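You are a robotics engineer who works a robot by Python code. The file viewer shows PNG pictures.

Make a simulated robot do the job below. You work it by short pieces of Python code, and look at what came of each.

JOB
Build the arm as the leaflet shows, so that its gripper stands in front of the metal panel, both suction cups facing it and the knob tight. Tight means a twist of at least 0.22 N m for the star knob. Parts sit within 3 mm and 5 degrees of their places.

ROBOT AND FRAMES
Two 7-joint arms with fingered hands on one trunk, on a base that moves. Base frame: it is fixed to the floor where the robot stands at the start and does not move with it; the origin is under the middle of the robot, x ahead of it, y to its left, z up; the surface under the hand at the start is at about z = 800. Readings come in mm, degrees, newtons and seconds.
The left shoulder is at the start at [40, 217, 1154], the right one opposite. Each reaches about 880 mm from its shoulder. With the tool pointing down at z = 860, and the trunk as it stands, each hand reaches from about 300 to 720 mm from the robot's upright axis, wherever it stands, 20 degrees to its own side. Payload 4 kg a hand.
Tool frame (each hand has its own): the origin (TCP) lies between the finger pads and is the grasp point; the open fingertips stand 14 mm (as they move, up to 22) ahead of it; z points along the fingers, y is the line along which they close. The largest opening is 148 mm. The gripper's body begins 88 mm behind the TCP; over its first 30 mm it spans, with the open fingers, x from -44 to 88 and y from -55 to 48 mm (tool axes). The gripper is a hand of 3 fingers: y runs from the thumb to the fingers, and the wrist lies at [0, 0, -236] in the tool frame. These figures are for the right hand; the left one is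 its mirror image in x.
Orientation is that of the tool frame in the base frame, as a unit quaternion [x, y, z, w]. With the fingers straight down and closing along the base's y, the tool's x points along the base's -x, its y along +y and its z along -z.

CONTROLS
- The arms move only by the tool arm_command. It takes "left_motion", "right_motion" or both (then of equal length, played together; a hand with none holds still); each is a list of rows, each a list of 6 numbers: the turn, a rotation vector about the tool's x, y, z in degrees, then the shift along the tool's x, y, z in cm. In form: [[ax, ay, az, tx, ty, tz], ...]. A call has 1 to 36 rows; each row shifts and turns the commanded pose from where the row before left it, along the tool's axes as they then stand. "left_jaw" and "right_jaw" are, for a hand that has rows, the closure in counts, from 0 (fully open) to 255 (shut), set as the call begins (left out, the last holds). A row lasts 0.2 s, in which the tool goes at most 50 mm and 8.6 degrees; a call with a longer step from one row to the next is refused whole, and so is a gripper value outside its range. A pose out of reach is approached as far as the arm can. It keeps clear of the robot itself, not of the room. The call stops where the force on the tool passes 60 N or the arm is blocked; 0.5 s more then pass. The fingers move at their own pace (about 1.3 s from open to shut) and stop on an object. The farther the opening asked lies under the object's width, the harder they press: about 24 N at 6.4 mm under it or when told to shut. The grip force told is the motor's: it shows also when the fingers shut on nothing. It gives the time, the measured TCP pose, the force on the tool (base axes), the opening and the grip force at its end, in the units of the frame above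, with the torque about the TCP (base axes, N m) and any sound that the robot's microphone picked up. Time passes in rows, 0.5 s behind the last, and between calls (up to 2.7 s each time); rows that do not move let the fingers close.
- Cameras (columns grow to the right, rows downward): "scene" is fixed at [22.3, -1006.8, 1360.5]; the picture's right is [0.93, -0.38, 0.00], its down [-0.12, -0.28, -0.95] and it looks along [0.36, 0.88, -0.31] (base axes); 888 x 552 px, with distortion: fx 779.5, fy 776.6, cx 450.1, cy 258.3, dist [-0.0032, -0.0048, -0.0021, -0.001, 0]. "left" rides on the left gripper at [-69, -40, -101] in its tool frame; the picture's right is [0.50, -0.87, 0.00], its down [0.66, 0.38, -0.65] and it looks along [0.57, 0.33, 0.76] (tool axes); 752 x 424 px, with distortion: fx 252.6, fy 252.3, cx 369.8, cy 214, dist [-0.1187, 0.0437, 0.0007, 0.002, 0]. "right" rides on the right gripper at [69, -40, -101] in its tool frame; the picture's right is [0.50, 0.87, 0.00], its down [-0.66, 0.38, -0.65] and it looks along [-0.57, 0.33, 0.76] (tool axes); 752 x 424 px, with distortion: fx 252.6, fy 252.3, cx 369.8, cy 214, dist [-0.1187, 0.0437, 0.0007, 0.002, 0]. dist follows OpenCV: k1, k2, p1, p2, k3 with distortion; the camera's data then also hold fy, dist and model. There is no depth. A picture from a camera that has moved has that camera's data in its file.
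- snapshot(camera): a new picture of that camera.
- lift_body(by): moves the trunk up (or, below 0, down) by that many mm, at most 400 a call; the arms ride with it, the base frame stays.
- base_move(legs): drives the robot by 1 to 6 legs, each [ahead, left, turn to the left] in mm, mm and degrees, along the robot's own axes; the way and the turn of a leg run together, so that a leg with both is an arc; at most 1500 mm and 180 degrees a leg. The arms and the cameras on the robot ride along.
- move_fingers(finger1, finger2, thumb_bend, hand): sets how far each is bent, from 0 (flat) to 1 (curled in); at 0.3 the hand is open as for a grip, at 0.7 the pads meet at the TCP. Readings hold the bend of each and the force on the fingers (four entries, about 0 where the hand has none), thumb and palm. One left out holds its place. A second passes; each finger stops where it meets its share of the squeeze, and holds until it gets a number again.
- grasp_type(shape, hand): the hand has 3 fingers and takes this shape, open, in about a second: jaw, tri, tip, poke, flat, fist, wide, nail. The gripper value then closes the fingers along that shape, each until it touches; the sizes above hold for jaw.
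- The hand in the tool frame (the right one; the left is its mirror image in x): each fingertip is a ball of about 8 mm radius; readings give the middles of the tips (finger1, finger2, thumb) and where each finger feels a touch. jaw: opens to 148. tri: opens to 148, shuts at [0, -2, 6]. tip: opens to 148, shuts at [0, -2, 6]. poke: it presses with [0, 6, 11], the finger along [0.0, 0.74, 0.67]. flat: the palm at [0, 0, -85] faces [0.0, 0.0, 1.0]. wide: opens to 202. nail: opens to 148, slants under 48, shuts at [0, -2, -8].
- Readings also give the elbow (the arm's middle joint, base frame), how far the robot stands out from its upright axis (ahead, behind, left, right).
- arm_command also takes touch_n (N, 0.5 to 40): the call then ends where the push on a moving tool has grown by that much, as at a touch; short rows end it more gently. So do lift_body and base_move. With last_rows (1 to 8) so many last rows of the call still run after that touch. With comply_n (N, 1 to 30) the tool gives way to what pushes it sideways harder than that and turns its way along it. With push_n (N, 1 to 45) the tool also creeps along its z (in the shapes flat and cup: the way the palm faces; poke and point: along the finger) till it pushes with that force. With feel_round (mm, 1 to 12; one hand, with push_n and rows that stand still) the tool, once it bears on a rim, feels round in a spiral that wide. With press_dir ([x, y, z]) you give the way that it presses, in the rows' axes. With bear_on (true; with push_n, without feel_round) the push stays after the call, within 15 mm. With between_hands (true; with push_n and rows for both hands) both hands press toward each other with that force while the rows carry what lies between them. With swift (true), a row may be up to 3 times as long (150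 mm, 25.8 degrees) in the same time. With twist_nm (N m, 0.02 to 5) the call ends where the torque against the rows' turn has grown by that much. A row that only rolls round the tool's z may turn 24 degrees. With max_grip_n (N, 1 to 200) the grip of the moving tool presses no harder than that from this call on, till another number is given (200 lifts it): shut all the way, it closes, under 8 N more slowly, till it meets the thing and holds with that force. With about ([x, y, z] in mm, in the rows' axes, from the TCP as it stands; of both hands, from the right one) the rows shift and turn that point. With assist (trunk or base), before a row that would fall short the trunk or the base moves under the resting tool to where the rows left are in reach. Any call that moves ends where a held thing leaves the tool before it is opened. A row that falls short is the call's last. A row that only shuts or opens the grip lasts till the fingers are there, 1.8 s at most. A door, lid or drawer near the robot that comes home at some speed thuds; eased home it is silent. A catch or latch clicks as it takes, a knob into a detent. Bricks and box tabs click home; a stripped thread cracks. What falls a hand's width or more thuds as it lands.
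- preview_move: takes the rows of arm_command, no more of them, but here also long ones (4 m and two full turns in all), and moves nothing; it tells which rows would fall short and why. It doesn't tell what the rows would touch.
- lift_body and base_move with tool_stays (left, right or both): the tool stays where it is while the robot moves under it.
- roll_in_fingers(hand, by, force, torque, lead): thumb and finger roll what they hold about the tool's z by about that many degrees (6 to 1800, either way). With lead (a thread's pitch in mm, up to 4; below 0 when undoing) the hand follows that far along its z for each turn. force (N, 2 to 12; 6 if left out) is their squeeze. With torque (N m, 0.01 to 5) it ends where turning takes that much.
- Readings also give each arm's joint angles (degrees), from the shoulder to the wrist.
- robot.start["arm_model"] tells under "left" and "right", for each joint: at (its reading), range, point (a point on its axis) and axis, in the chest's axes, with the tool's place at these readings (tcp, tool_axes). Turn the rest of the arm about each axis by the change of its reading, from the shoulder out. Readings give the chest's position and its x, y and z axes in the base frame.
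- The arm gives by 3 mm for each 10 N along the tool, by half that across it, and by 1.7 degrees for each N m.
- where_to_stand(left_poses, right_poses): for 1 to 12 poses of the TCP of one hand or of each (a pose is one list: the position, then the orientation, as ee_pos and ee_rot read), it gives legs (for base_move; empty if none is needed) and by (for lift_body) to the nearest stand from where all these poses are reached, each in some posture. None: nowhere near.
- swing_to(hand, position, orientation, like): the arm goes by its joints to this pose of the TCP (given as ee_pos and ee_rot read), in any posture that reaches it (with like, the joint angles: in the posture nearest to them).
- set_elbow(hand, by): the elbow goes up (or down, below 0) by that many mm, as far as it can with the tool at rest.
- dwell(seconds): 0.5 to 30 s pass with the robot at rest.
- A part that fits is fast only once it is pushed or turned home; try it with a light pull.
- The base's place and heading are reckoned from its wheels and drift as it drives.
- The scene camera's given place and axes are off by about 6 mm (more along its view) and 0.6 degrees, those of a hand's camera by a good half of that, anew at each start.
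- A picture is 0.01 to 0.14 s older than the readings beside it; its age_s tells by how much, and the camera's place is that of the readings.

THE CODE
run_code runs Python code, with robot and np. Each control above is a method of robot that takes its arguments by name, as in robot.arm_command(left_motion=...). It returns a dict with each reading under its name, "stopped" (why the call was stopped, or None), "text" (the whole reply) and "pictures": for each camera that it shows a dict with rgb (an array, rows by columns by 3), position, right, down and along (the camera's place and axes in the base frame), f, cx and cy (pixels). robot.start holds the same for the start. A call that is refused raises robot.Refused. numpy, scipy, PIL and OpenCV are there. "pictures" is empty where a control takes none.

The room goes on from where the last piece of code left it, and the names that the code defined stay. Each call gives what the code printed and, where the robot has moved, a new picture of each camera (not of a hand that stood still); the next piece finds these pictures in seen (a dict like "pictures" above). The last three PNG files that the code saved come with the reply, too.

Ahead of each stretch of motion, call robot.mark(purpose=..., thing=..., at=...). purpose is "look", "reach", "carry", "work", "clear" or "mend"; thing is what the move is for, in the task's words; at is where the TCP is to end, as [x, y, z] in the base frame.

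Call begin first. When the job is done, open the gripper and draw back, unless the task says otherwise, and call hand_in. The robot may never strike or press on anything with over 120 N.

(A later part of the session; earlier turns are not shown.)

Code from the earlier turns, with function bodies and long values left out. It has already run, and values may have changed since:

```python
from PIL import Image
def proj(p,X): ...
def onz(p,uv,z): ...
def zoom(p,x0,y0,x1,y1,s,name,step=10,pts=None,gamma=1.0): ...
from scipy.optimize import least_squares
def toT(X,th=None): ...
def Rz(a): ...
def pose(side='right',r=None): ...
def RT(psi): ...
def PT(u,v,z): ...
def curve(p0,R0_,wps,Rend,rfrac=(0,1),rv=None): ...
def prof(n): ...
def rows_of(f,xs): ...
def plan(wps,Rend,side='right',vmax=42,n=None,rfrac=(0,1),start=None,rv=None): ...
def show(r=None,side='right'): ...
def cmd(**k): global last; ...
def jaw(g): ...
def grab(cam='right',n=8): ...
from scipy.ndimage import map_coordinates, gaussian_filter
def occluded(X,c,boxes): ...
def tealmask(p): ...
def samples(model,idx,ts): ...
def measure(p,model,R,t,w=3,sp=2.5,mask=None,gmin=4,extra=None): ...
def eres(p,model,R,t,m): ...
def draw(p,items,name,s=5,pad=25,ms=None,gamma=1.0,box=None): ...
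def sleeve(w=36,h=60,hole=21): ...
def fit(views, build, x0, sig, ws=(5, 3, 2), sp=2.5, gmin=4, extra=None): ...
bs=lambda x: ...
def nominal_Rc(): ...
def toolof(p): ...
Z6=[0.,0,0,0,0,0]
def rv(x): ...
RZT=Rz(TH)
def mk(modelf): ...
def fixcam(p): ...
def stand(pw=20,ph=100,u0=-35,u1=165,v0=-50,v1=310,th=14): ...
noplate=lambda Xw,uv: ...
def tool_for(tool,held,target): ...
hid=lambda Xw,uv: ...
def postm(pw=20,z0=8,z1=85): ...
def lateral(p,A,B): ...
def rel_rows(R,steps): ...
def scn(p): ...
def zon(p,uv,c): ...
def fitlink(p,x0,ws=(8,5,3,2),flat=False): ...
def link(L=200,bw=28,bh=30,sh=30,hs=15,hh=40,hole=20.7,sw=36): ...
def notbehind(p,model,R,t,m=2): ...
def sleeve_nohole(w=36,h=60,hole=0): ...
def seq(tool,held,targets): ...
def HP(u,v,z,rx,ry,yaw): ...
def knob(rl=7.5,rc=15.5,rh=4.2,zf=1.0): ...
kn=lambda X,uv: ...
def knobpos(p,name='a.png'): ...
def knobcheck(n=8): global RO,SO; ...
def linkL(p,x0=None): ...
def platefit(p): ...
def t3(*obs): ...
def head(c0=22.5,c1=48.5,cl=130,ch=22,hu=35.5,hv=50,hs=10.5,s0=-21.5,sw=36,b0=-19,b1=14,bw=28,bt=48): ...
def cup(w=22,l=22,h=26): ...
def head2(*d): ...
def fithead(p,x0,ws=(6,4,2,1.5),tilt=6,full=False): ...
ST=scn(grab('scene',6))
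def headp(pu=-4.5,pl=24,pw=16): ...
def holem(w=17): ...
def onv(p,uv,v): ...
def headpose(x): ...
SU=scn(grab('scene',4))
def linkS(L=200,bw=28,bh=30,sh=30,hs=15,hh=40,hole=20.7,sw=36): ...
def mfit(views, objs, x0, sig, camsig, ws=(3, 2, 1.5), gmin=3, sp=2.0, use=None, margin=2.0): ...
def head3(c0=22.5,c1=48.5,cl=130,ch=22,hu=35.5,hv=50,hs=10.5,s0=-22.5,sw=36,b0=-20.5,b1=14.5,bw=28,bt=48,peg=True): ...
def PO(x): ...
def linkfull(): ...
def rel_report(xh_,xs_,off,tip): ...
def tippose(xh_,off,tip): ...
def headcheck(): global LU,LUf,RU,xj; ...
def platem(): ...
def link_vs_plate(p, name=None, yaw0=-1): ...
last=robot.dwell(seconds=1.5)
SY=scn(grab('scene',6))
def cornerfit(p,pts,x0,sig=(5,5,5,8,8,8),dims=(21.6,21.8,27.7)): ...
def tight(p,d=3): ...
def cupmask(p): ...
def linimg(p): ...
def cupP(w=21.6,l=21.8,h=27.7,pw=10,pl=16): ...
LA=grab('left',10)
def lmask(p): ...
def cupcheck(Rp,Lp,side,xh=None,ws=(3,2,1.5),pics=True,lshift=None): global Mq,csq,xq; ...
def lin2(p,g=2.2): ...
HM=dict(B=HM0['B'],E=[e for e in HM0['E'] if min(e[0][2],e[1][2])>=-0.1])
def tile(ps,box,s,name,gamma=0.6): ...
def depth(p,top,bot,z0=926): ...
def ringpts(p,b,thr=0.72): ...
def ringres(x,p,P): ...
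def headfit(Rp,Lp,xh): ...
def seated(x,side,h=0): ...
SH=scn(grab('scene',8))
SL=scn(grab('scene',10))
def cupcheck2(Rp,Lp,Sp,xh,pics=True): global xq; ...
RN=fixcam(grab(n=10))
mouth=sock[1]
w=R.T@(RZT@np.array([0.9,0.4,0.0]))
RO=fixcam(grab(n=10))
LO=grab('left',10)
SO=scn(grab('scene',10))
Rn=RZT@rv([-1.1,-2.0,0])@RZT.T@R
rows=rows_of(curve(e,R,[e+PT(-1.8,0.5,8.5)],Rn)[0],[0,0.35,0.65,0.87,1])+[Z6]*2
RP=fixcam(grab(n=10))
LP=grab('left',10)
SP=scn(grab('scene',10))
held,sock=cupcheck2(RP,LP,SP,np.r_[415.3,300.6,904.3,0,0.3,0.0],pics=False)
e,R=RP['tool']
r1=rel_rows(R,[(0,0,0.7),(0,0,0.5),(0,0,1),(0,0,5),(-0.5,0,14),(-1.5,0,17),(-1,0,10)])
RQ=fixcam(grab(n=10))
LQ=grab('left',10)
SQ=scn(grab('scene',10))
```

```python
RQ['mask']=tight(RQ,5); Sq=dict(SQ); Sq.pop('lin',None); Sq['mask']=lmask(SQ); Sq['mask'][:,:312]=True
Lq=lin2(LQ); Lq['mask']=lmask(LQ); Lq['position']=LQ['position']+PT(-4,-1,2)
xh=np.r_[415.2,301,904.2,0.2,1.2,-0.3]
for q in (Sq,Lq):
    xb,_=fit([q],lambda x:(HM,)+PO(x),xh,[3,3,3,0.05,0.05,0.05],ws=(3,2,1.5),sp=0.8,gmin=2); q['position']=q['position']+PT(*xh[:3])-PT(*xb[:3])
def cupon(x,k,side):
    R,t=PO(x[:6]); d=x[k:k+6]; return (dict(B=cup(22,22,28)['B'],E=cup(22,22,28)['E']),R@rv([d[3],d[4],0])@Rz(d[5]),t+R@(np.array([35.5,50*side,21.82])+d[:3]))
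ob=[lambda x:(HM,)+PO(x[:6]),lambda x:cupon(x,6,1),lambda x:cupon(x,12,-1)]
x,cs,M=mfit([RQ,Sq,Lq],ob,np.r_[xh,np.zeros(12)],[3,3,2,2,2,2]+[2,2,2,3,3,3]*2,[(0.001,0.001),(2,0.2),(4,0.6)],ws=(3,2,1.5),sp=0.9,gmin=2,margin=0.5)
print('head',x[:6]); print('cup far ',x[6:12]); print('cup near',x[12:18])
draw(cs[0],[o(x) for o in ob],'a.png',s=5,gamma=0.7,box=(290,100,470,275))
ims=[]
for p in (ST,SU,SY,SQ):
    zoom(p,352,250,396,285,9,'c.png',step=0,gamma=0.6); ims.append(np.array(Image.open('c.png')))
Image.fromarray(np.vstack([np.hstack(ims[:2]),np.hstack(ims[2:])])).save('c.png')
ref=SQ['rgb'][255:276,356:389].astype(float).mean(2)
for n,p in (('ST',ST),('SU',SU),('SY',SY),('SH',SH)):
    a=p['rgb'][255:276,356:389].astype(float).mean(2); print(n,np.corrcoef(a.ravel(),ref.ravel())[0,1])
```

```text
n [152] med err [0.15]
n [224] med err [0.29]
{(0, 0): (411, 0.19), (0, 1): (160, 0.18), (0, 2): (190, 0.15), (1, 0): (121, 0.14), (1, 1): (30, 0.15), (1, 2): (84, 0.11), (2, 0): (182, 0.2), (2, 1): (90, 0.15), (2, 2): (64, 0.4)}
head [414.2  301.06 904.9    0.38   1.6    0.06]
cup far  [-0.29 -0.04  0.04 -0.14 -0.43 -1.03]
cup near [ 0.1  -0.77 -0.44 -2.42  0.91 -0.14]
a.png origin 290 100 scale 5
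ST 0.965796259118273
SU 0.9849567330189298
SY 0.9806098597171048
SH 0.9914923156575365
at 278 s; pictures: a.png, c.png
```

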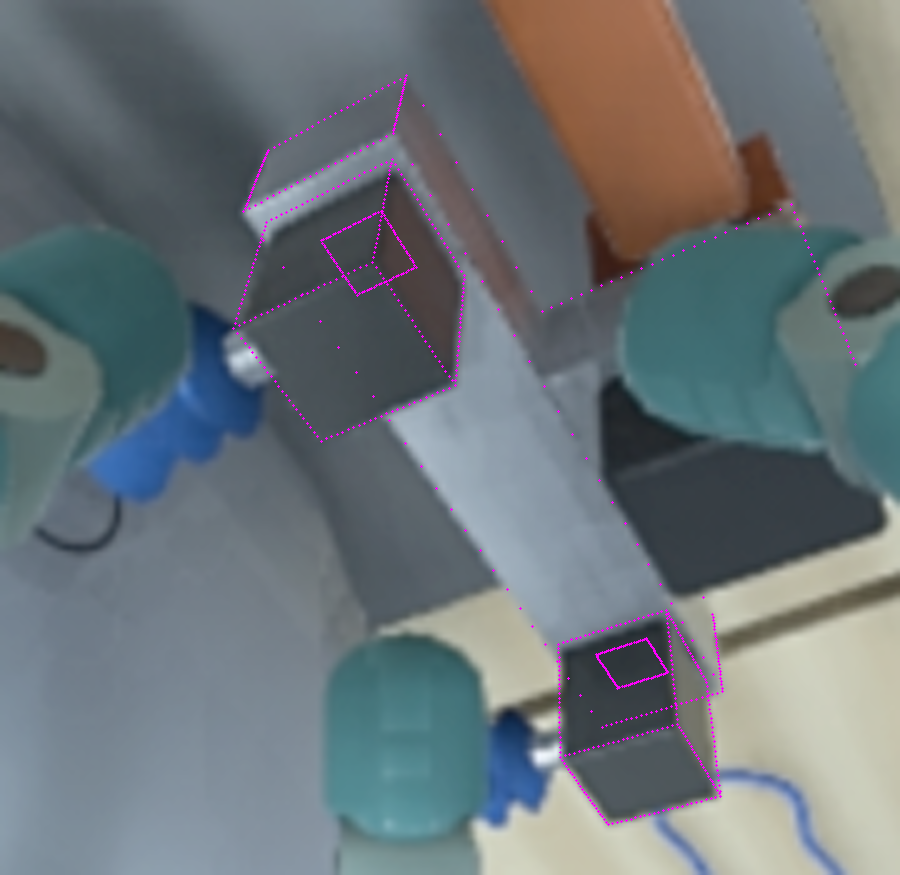

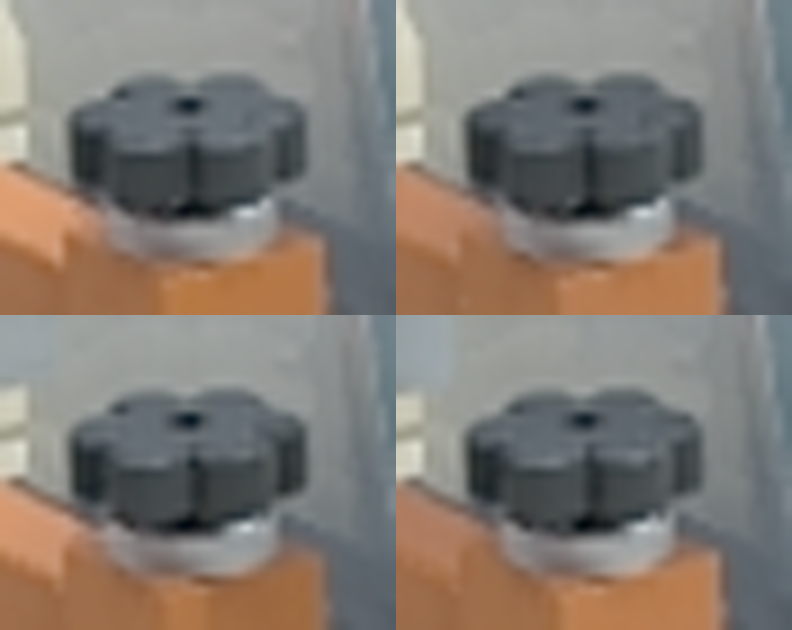

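```python
import types
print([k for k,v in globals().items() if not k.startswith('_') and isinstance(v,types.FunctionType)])
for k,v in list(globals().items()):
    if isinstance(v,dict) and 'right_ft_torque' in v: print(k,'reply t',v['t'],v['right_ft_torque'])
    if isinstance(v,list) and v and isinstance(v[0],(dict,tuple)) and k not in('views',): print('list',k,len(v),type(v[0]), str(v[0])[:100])
for k,v in list(globals().items()):
    if isinstance(v,dict) and 'rgb' in v and 'tool' in v: print(k,np.round(toT(v['tool'][0])),end='; ')
import os; print(sorted(os.listdir('.'))[:100])
```

```text
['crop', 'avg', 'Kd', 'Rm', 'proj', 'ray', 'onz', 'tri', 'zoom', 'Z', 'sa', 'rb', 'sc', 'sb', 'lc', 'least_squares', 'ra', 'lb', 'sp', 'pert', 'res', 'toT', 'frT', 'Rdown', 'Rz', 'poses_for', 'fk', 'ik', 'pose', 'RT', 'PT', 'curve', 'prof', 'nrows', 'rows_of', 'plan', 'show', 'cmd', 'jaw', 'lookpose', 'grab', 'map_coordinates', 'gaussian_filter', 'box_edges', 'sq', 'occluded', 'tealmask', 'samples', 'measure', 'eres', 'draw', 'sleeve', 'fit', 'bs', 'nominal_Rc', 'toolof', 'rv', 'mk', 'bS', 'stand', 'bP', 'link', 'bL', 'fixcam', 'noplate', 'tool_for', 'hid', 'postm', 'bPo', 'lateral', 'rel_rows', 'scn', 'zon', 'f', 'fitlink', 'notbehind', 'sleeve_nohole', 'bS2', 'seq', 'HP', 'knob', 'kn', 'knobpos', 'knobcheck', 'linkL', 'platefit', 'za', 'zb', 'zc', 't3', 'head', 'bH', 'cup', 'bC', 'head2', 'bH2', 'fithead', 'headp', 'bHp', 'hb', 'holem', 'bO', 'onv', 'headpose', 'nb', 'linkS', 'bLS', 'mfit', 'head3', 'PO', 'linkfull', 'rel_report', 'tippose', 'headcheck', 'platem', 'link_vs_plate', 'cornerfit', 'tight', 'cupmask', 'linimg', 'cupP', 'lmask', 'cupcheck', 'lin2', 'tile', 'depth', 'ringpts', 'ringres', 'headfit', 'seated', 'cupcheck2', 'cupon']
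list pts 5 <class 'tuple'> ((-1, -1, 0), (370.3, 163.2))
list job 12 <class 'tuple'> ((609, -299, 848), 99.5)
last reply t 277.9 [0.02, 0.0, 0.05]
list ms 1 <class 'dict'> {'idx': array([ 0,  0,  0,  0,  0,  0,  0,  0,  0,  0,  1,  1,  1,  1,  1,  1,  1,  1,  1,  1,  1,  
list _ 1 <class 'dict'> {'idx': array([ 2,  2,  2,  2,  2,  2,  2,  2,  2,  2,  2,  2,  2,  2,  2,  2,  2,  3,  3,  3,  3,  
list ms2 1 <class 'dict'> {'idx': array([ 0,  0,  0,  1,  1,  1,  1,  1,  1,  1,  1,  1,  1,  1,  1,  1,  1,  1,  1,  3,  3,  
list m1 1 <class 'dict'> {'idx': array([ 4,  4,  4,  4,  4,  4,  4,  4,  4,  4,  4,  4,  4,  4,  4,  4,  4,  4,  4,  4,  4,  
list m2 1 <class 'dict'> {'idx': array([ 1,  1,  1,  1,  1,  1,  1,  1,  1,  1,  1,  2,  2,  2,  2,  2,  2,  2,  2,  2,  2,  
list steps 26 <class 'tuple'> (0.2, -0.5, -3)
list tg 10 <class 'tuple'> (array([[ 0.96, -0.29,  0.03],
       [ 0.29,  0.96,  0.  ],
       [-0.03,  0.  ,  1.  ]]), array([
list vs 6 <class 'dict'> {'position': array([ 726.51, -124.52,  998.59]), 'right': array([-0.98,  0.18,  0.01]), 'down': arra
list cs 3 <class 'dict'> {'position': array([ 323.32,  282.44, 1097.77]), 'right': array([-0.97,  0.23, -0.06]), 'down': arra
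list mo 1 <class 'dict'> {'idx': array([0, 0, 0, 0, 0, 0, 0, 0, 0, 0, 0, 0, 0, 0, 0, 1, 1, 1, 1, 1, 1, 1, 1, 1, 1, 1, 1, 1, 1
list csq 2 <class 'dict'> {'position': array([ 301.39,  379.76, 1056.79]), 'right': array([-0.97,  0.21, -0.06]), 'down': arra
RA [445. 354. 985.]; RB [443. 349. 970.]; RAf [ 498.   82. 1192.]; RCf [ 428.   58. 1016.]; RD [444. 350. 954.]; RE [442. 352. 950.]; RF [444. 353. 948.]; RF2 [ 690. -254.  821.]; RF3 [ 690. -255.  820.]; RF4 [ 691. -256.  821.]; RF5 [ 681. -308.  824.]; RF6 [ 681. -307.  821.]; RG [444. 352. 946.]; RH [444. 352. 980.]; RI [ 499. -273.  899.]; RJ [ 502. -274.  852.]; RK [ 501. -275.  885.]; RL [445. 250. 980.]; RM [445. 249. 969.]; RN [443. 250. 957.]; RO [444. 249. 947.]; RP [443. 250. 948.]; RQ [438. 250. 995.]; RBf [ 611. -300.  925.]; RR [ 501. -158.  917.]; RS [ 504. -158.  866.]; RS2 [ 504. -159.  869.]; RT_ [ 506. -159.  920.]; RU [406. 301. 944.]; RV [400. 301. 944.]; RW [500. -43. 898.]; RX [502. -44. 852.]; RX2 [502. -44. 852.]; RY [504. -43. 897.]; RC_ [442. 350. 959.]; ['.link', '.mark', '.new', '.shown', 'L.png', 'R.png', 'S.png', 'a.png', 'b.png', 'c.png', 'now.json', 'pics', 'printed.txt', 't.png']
at 278 s; pictures: none, as the robot has not moved
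```

```python
from scipy.ndimage import shift as ndshift
def xshift(a,b,box):
    x0,y0,x1,y1=box; A=(a['rgb']/255.).mean(2); B=(b['rgb']/255.).mean(2)
    yy,xx=np.mgrid[y0:y1,x0:x1]; t=A[y0:y1,x0:x1].ravel()
    def f(z): return map_coordinates(B,[yy.ravel()+z[1],xx.ravel()+z[0]],order=3)*z[2]+z[3]-t
    return least_squares(f,[0,0,1,0],diff_step=1e-3,x_scale=[1,1,1,1],loss='soft_l1',f_scale=0.02).x[:2]
for n,p in (('SU',SU),('SY',SY),('SH',SH),('SL',SL),('SQ',SQ)):
    g=xshift(ST,p,(369,266,378,273)); c=xshift(ST,p,(369,259,377,264)); o=xshift(ST,p,(357,262,363,271)); o2=xshift(ST,p,(382,261,389,271)); l=xshift(ST,p,(365,282,388,296))
    print(n,'groove',np.round(g,2),'centre',np.round(c,2),'left',np.round(o,2),'right',np.round(o2,2),'link',np.round(l,2))
X=PT(410.3,101.2,935); print('mm per px',np.linalg.norm(X-SQ['position'])/779)
```

```text
SU groove [ 0.06 -0.21] centre [0.03 0.  ] left [ 0.01 -0.07] right [-0.   -0.11] link [ 0.05 -0.06]
SY groove [ 0.39 -0.3 ] centre [-0.03 -0.01] left [0.02 0.13] right [ 0.06 -0.11] link [-0.44  2.08]
SH groove [ 0.38 -0.41] centre [-0.03  0.01] left [0.03 0.06] right [ 0.03 -0.15] link [ 0.1  -0.39]
SL groove [ 0.39 -0.3 ] centre [-0.05 -0.05] left [0.03 0.11] right [ 0.02 -0.17] link [ 0.09 -0.22]
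SQ groove [ 0.44 -0.26] centre [-0.04 -0.03] left [0.02 0.11] right [ 0.02 -0.17] link [ 0.09 -0.09]
mm per px 1.714883650602566
at 278 s; pictures: none, as the robot has not moved
```

```python
rows=plan([PT(425,190,1000),PT(410.3,103,992),PT(410.3,101.2,962)],RT(122),start=RQ['tool'],vmax=36,rfrac=(0,0.8))
pv=robot.preview_move(right_motion=rows+rel_rows(RT(122),[(0,0,-22)])); print(pv['text'])
if 'every row is in reach' in pv['text']:
    robot.mark(purpose='mend',thing='star knob',at=[float(a) for a in PT(410.3,101.2,940)])
    cmd(right_motion=rows,right_jaw=jaw(70))
    RR=fixcam(grab(n=10)); print(toT(RR['tool'][0]))
    zoom(RR,280,90,470,260,6,'a.png',gamma=0.6)
```

```text
every row is in reach
right fingertips at the last pose, as now bent (base frame): [[333.0, 203.0, 935.0], [371.0, 247.0, 935.0], [391.0, 192.0, 935.0]]
t 279.9 stopped None | T [409.7 100.  963.9] psi 122.17 tilt(u,v) 0.24 -0.08 | F [ 0.3 -0.9  0.2] M [-0.02, 0.02, -0.03] gap 69.7 grip 0.1
   tips [[37.3, 20.3, 6.0], [-36.7, 22.0, 6.5], [0.1, -42.8, 6.1]] ff [0.1, 0.1, 0.0, 0.0, 0.0, 0.1] q [80.2, 25.4, -87.4, 127.0, -136.8, 115.5, 132.1] chest [20.2, 106.9, 1242.0] base [17.8, 100.2, 28.1]
   > right joints allow a turn about the tool's z of: [60.0, -330.0]
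[411.12 101.21 963.15]
at 280 s; pictures: scene, right, a.png
```

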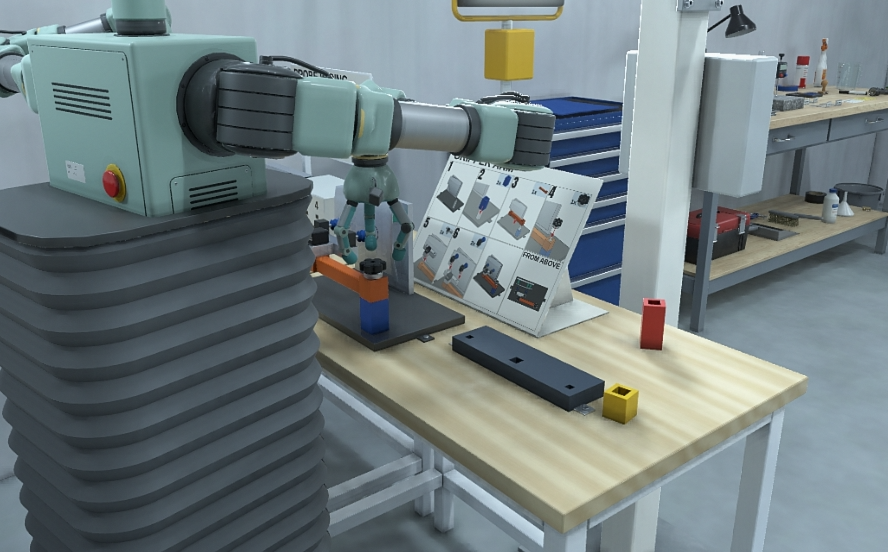

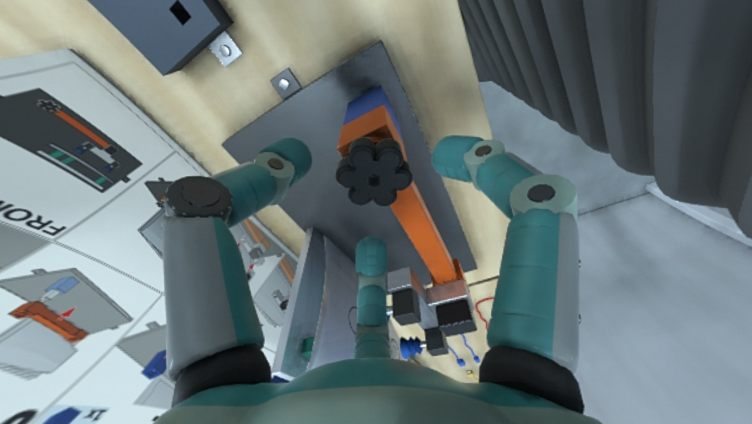

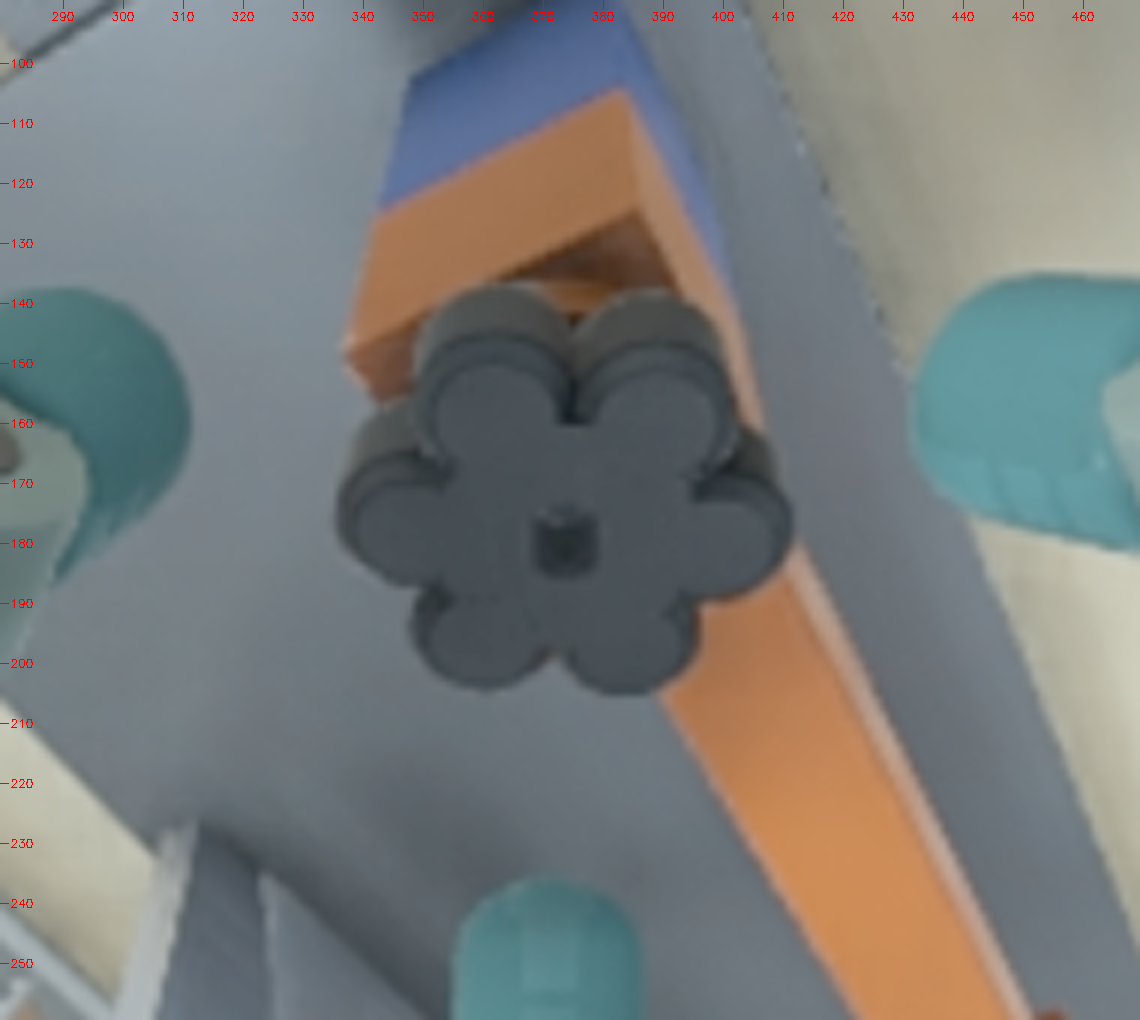

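```python
e,R=RR['tool']
K0=onz(RR,[(373.8,179.8)],941)[0]; print('knob',toT(K0),'tool',toT(e))
for uv in ((375.0,160.3),(372.3,197.5),(394.6,172.3),(355.3,168.0)):
    g=toT(onz(RR,[uv],941)[0])-toT(K0); print('groove heading',np.degrees(np.arctan2(g[1],g[0])).round(1),'r',np.hypot(*g[:2]).round(1))
d=toT(K0)-toT(e); d=np.clip(d[:2],-3,3)
rows=rel_rows(R,[(d[0]*0.6,d[1]*0.6,-5),(d[0]*0.4,d[1]*0.4,-5),(0,0,-5),(0,0,-4.5),(0,0,-3.5)])
cmd(right_motion=rows,touch_n=5)
if last['stopped'] is None:
    cmd(right_motion=[Z6]*8,right_jaw=255,max_grip_n=22)
RS=fixcam(grab(n=10)); SS0=scn(grab('scene',12)); LS0=grab('left',10); print(toT(RS['tool'][0]))
zoom(RS,280,90,470,260,6,'a.png',gamma=0.6)
zoom(SS0,340,225,410,305,10,'b.png',gamma=0.7)
```

```text
knob [410.1  102.15 941.  ] tool [411.12 101.21 963.15]
groove heading -120.2 r 13.2
groove heading 58.7 r 13.4
groove heading 175.7 r 13.2
groove heading -65.0 r 13.5
t 281.3 stopped None | T [409.7 100.4 940.4] psi 122.07 tilt(u,v) 0.24 -0.08 | F [ 0.8 -0.2 -0.3] M [0.0, -0.02, 0.0] gap 69.7 grip 0.2
   tips [[37.3, 20.3, 6.0], [-36.7, 22.0, 6.5], [0.1, -42.8, 6.1]] ff [0.1, 0.0, 0.0, 0.0, 0.0, 0.0] q [77.7, 25.5, -89.3, 126.1, -139.4, 113.7, 132.3] chest [20.2, 106.7, 1242.0] base [17.9, 100.2, 28.1]
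   > right joints allow a turn about the tool's z of: [60.0, -330.0]
t 284.4 stopped None | T [410.8 101.5 938.7] psi 121.81 tilt(u,v) 0.13 -0.10 | F [-0.5  0.2 -0.8] M [0.06, -0.06, -0.14] gap 33.6 grip 22.2
   tips [[21.2, 14.2, 5.0], [-21.3, 12.3, 6.0], [-0.2, -21.9, 5.7]] ff [15.7, 21.5, 0.1, 0.1, 19.2, 0.0] q [77.6, 25.5, -89.3, 126.2, -139.6, 113.7, 132.6] chest [20.3, 106.9, 1242.0] base [17.8, 100.2, 28.1]
   > right_touch: [[18.5, 8.6, 4.7], [-17.5, 11.1, 5.6], [-1.9, -18.3, 5.2]]
   > right joints allow a turn about the tool's z of: [60.0, -330.0]
[410.54 101.79 937.62]
at 284 s; pictures: scene, right, a.png, b.png
```

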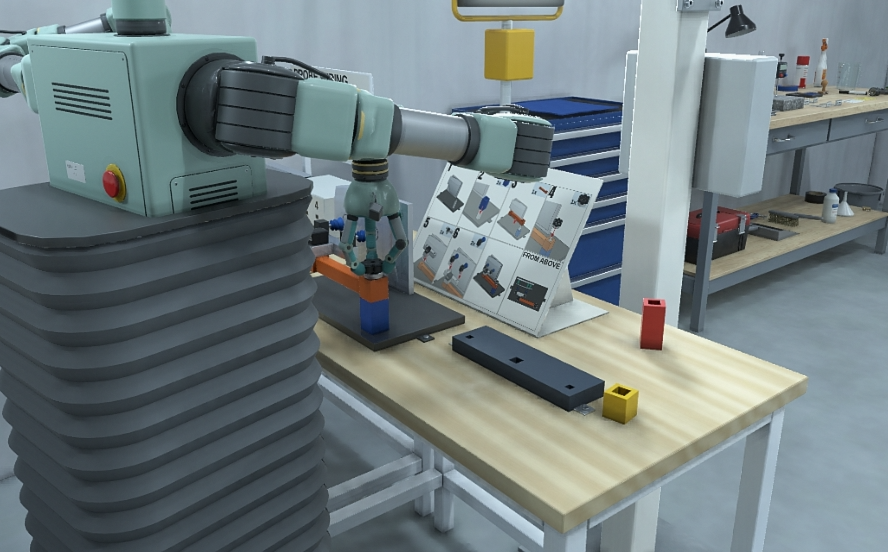

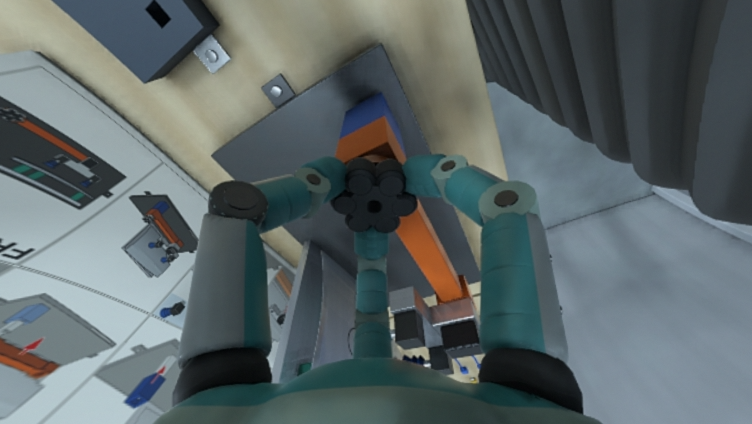

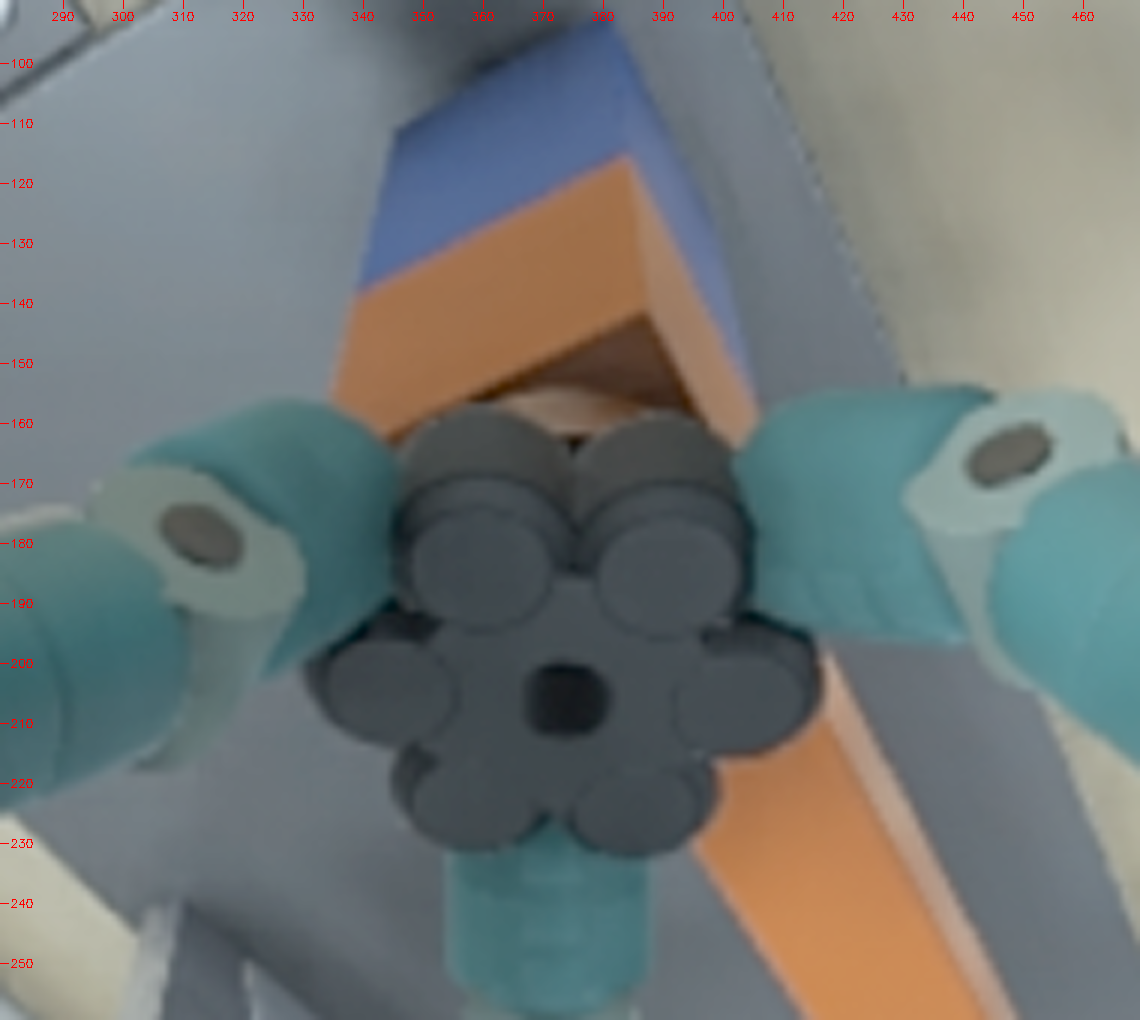

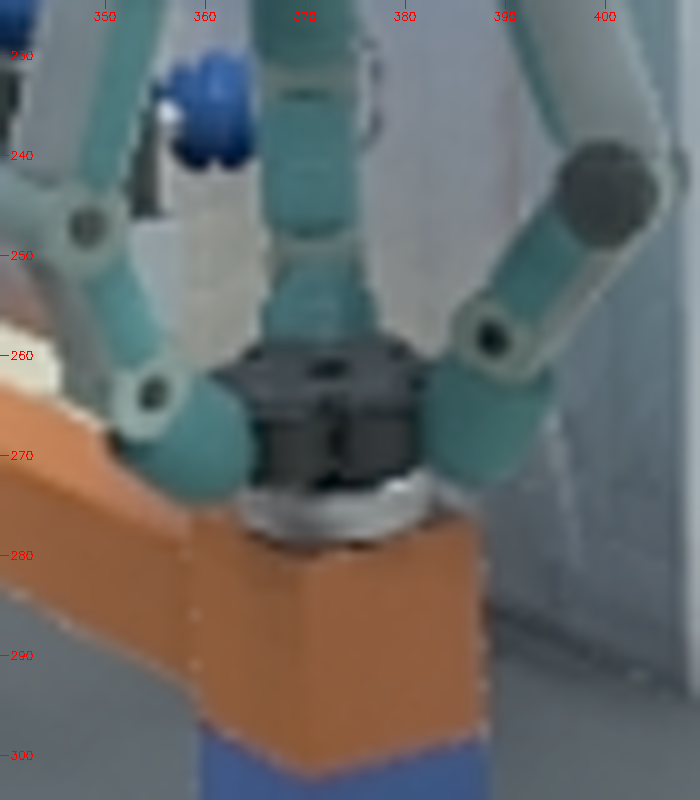

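```python
def polar(p,zk=941.5):
    k=knobpos(p)[0]; C=onz(p,[k],zk)[0]
    a=np.radians(np.arange(0,360,0.5)); r=np.arange(11,24.1,0.5); A,Rr=np.meshgrid(a,r)
    X=C+np.c_[(Rr*np.cos(A)).ravel(),(Rr*np.sin(A)).ravel(),np.zeros(A.size)]
    uv=proj(p,X); g=np.sqrt(p['rgb'].astype(float).mean(2))
    P=map_coordinates(g,[uv[:,1],uv[:,0]],order=1).reshape(A.shape)
    return P-gaussian_filter(P,(0,12),mode='wrap')
def knobturn(p,q):
    a,b=polar(p)[:14],polar(q)[:14]; s=np.arange(-24,25); c=np.array([(np.roll(a,k,1)*b).sum() for k in s]); k=c.argmax()
    return 0.5*(s[k]+0.5*(c[k-1]-c[k+1])/(c[k-1]-2*c[k]+c[k+1]))
print('link before',link_vs_plate(LS0)[:2])
robot.mark(purpose='work',thing='star knob',at=[float(a) for a in RS['tool'][0]])
cmd(right_motion=[[0,0,1.0,0,0,0]]*3+[[0,0,0.6,0,0,0]]*14,twist_nm=0.35)
last=robot.dwell(seconds=0.6); show()
RT1=fixcam(grab(n=10)); LT1=grab('left',10); ST1=scn(grab('scene',12))
print('knob turned (ccw +)',knobturn(RS,RT1),'link',link_vs_plate(LT1)[:2],'groove px',xshift(SS0,ST1,(370,266,378,273)))
zoom(RT1,280,90,470,260,6,'a.png',gamma=0.6)
```

```text
{(0, 0): (45, 0.18), (0, 1): (267, 0.13), (0, 2): (28, 0.15)}
link before [-0.16 -0.4 ]
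t 288.9 stopped stopped in row 15 (right hand): the torque grew by the amount asked; the commanded pose is now the measured one | T [411.1 101.2 938.9] psi 113.79 tilt(u,v) 0.25 -0.33 | F [ 1.6  1.6 -0.5] M [0.03, -0.04, 0.32] gap 33.9 grip 22.2
   tips [[20.2, 11.3, 4.0], [-19.7, 12.8, 5.2], [-0.2, -21.9, 5.7]] ff [17.8, 22.6, 0.0, 0.0, 22.8, 0.1] q [76.5, 25.2, -88.0, 125.9, -141.1, 115.8, 139.4] chest [20.5, 107.1, 1242.0] base [17.9, 100.2, 28.1]
   > right_touch: [[17.8, 9.8, 4.0], [-15.8, 9.3, 4.6], [0.5, -19.5, 5.0]]
   > right joints allow a turn about the tool's z of: [50.0, -340.0]
   > stopped in row 15 (right hand): the torque grew by the amount asked; the commanded pose is now the measured one
t 289.5 stopped None | T [411.1 101.2 938.9] psi 113.79 tilt(u,v) 0.25 -0.33 | F [1.7 1.9 0.2] M [0.05, -0.03, 0.37] gap 33.8 grip 21.7
   tips [[20.2, 11.3, 4.0], [-19.7, 12.8, 5.2], [-0.2, -21.9, 5.7]] ff [17.5, 23.2, 0.0, 0.0, 22.9, 0.0] q [76.5, 25.2, -88.0, 125.9, -141.0, 115.8, 139.3] chest [20.4, 107.1, 1242.0] base [17.8, 100.2, 28.1]
   > right_touch: [[18.3, 10.3, 4.5], [-16.7, 10.1, 6.1], [-0.1, -18.8, 5.1]]
{(0, 0): (46, 0.16), (0, 1): (264, 0.13), (0, 2): (28, 0.12)}
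knob turned (ccw +) -0.9094592234610065 link [-0.63 -0.38] groove px [-0.03 -0.07]
at 290 s; pictures: scene, right, a.png
```

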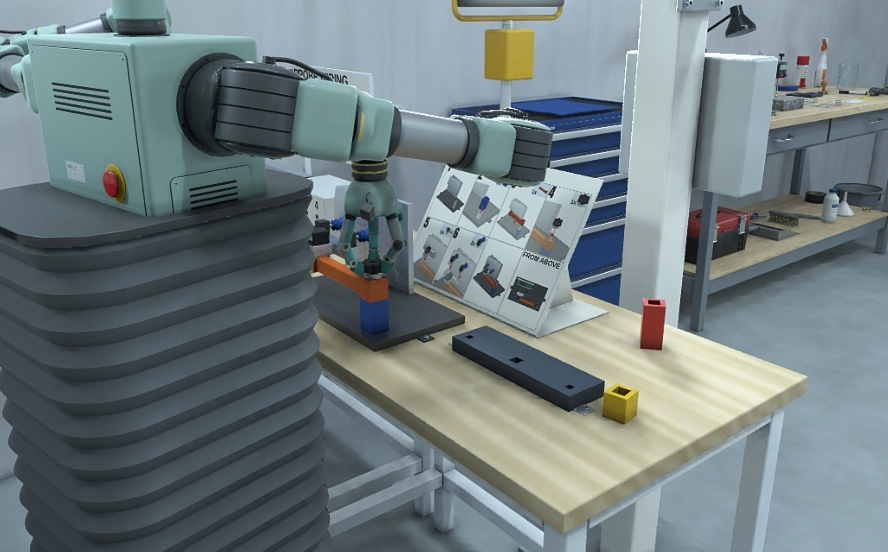

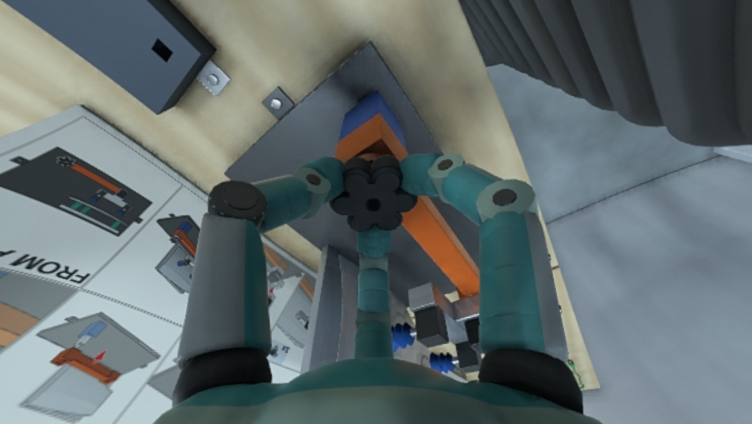

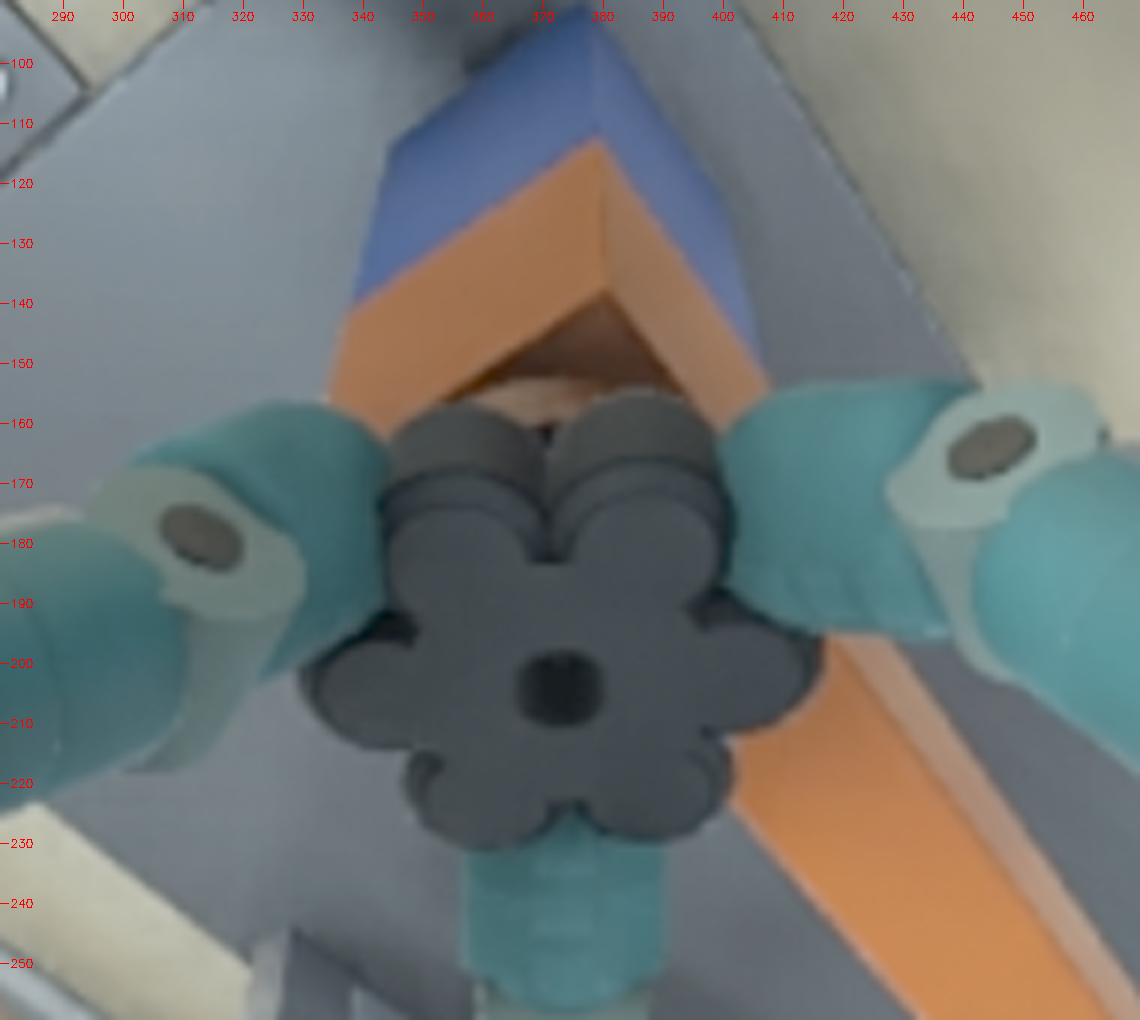

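```python
e,R=RT1['tool']
end=PT(450,-70,1065)
robot.mark(purpose='clear',thing='star knob',at=[float(a) for a in end])
cmd(right_motion=[[0,0,-2,0,0,0],[0,0,-1.5,0,0,0],Z6]+rel_rows(R,[(0,0,4),(0,0,14),(0,0,24)]),right_jaw=jaw(85))
e1,R1_=pose()
rows=plan([PT(418,85,1040),end],RT(115),start=(e1,R1_),vmax=42)
pv=robot.preview_move(right_motion=rows); print(pv['text'])
if 'every row is in reach' in pv['text']: cmd(right_motion=rows,right_jaw=0)
RZ=fixcam(grab(n=10)); LZ=grab('left',10); SZ=scn(grab('scene',10))
print('link',link_vs_plate(LZ)[:2],'knob groove vs just after tightening',xshift(ST,SZ,(369,266,378,273)))
zoom(SZ,300,200,420,345,8,'a.png',gamma=0.8)
zoom(LZ,300,80,470,215,7,'b.png',gamma=0.8,step=20)
```

```text
t 291.2 stopped None | T [409.3 102.1 981.3] psi 116.58 tilt(u,v) 0.26 -0.32 | F [-0.3 -0.1  0. ] M [-0.03, 0.01, -0.01] gap 83.8 grip 0.1
   tips [[44.0, 24.6, 5.7], [-42.8, 24.9, 5.6], [-0.3, -49.7, 6.3]] ff [0.1, 0.0, 0.0, 0.0, 0.0, 0.0] q [81.4, 24.9, -84.8, 127.1, -135.8, 118.6, 136.5] chest [20.0, 106.9, 1242.0] base [17.8, 100.2, 28.1]
   > right joints allow a turn about the tool's z of: [60.0, -330.0]
every row is in reach
right fingertips at the last pose, as now bent (base frame): [[403.0, 51.0, 1058.0], [468.0, 109.0, 1059.0], [486.0, 24.0, 1058.0]]
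t 293.6 stopped None | T [ 451.9  -71.1 1066.5] psi 115.09 tilt(u,v) -0.14 0.33 | F [-0.1  0.4 -0.1] M [0.01, -0.0, 0.05] gap 147.5 grip 0.1
   tips [[69.9, 41.6, 5.4], [-71.3, 41.0, 6.5], [-0.7, -81.6, 5.4]] ff [0.1, 0.0, 0.0, 0.1, 0.0, 0.0] q [92.3, 56.2, -79.2, 131.6, -122.4, 121.6, 110.8] chest [20.3, 104.7, 1240.9] base [17.8, 100.2, 28.1]
   > right joints allow a turn about the tool's z of: [90.0, -290.0]
{(0, 0): (44, 0.15), (0, 1): (277, 0.15), (0, 2): (25, 0.14)}
link [-0.4  -0.32] knob groove vs just after tightening [ 0.22 -0.3 ]
at 294 s; pictures: scene, right, a.png, b.png
```

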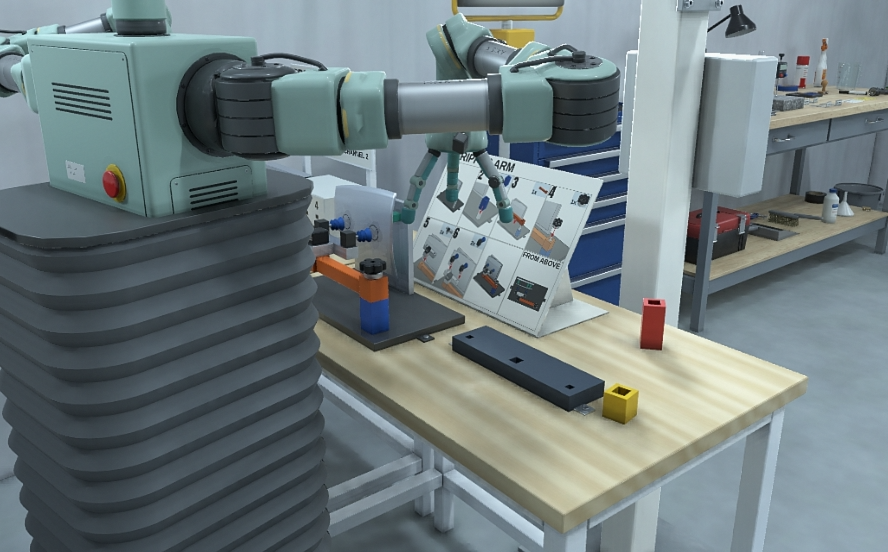

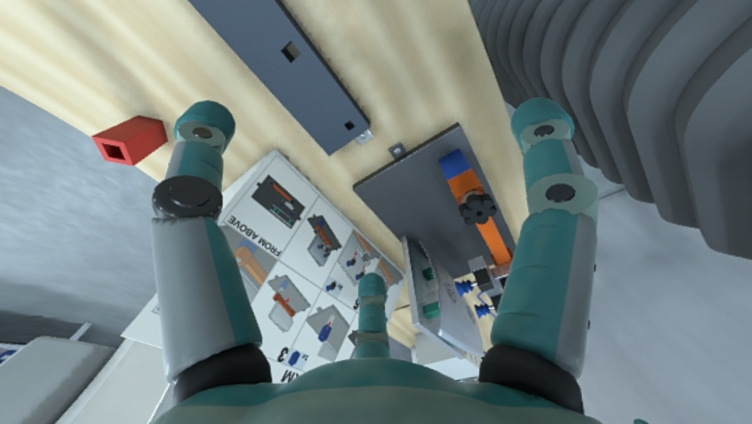

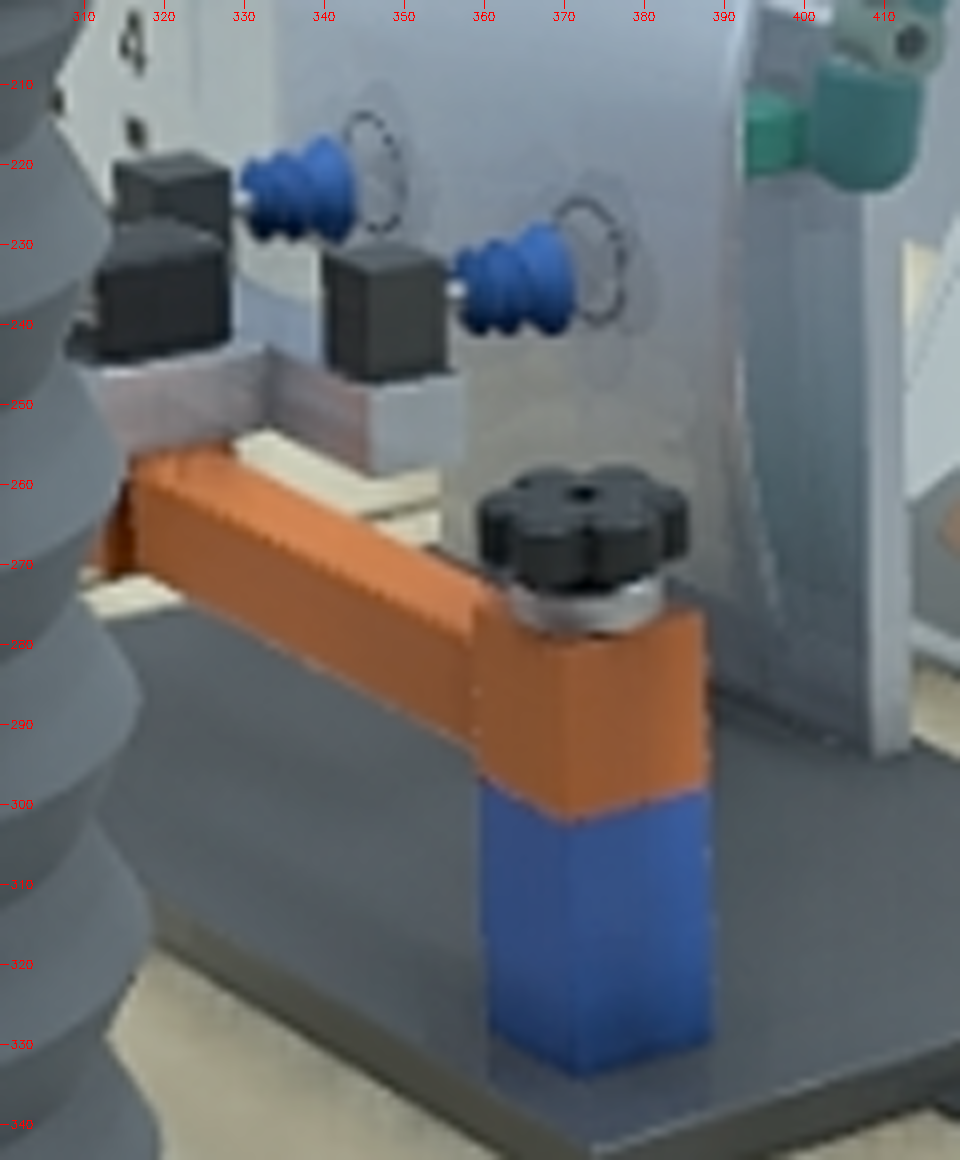

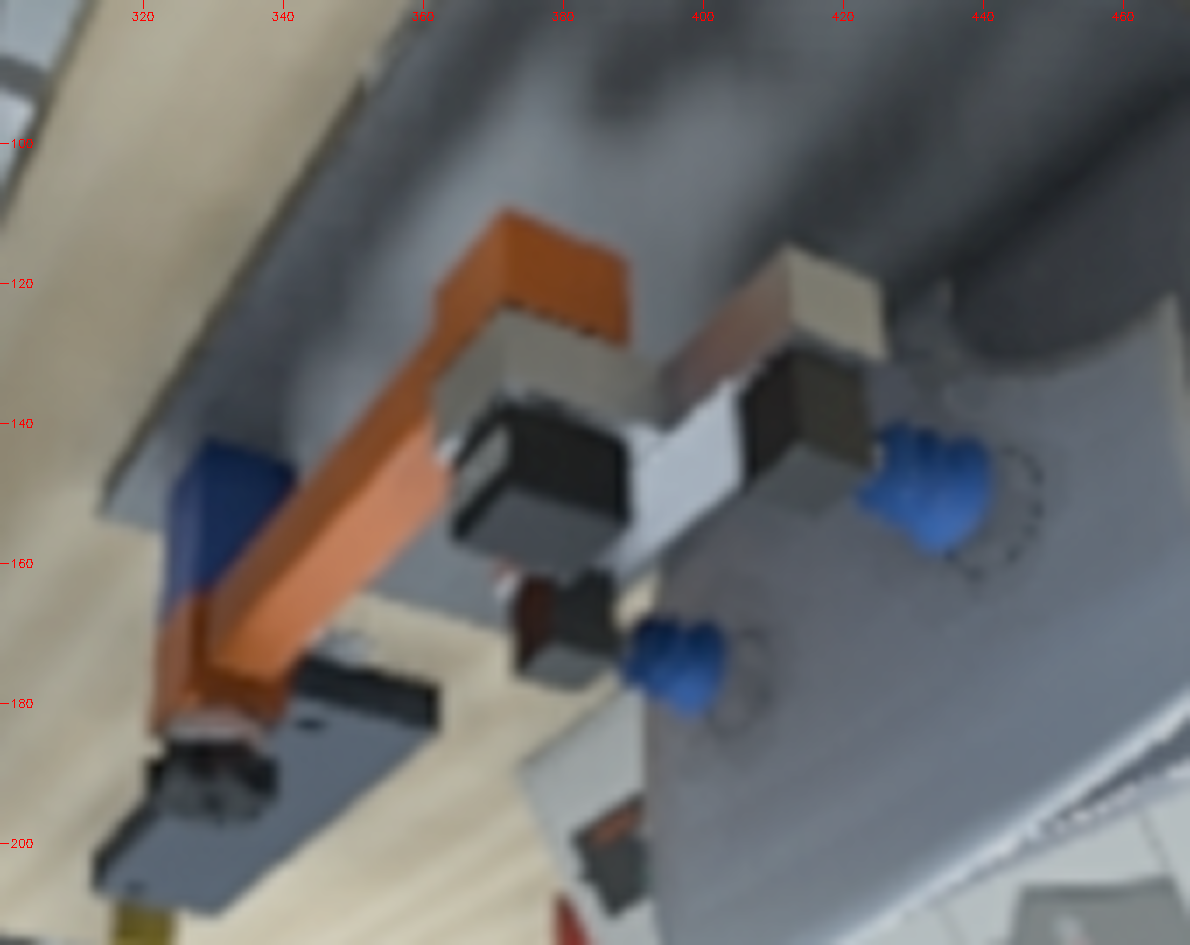

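Request:
hand_in()

```text
Handed in.
```

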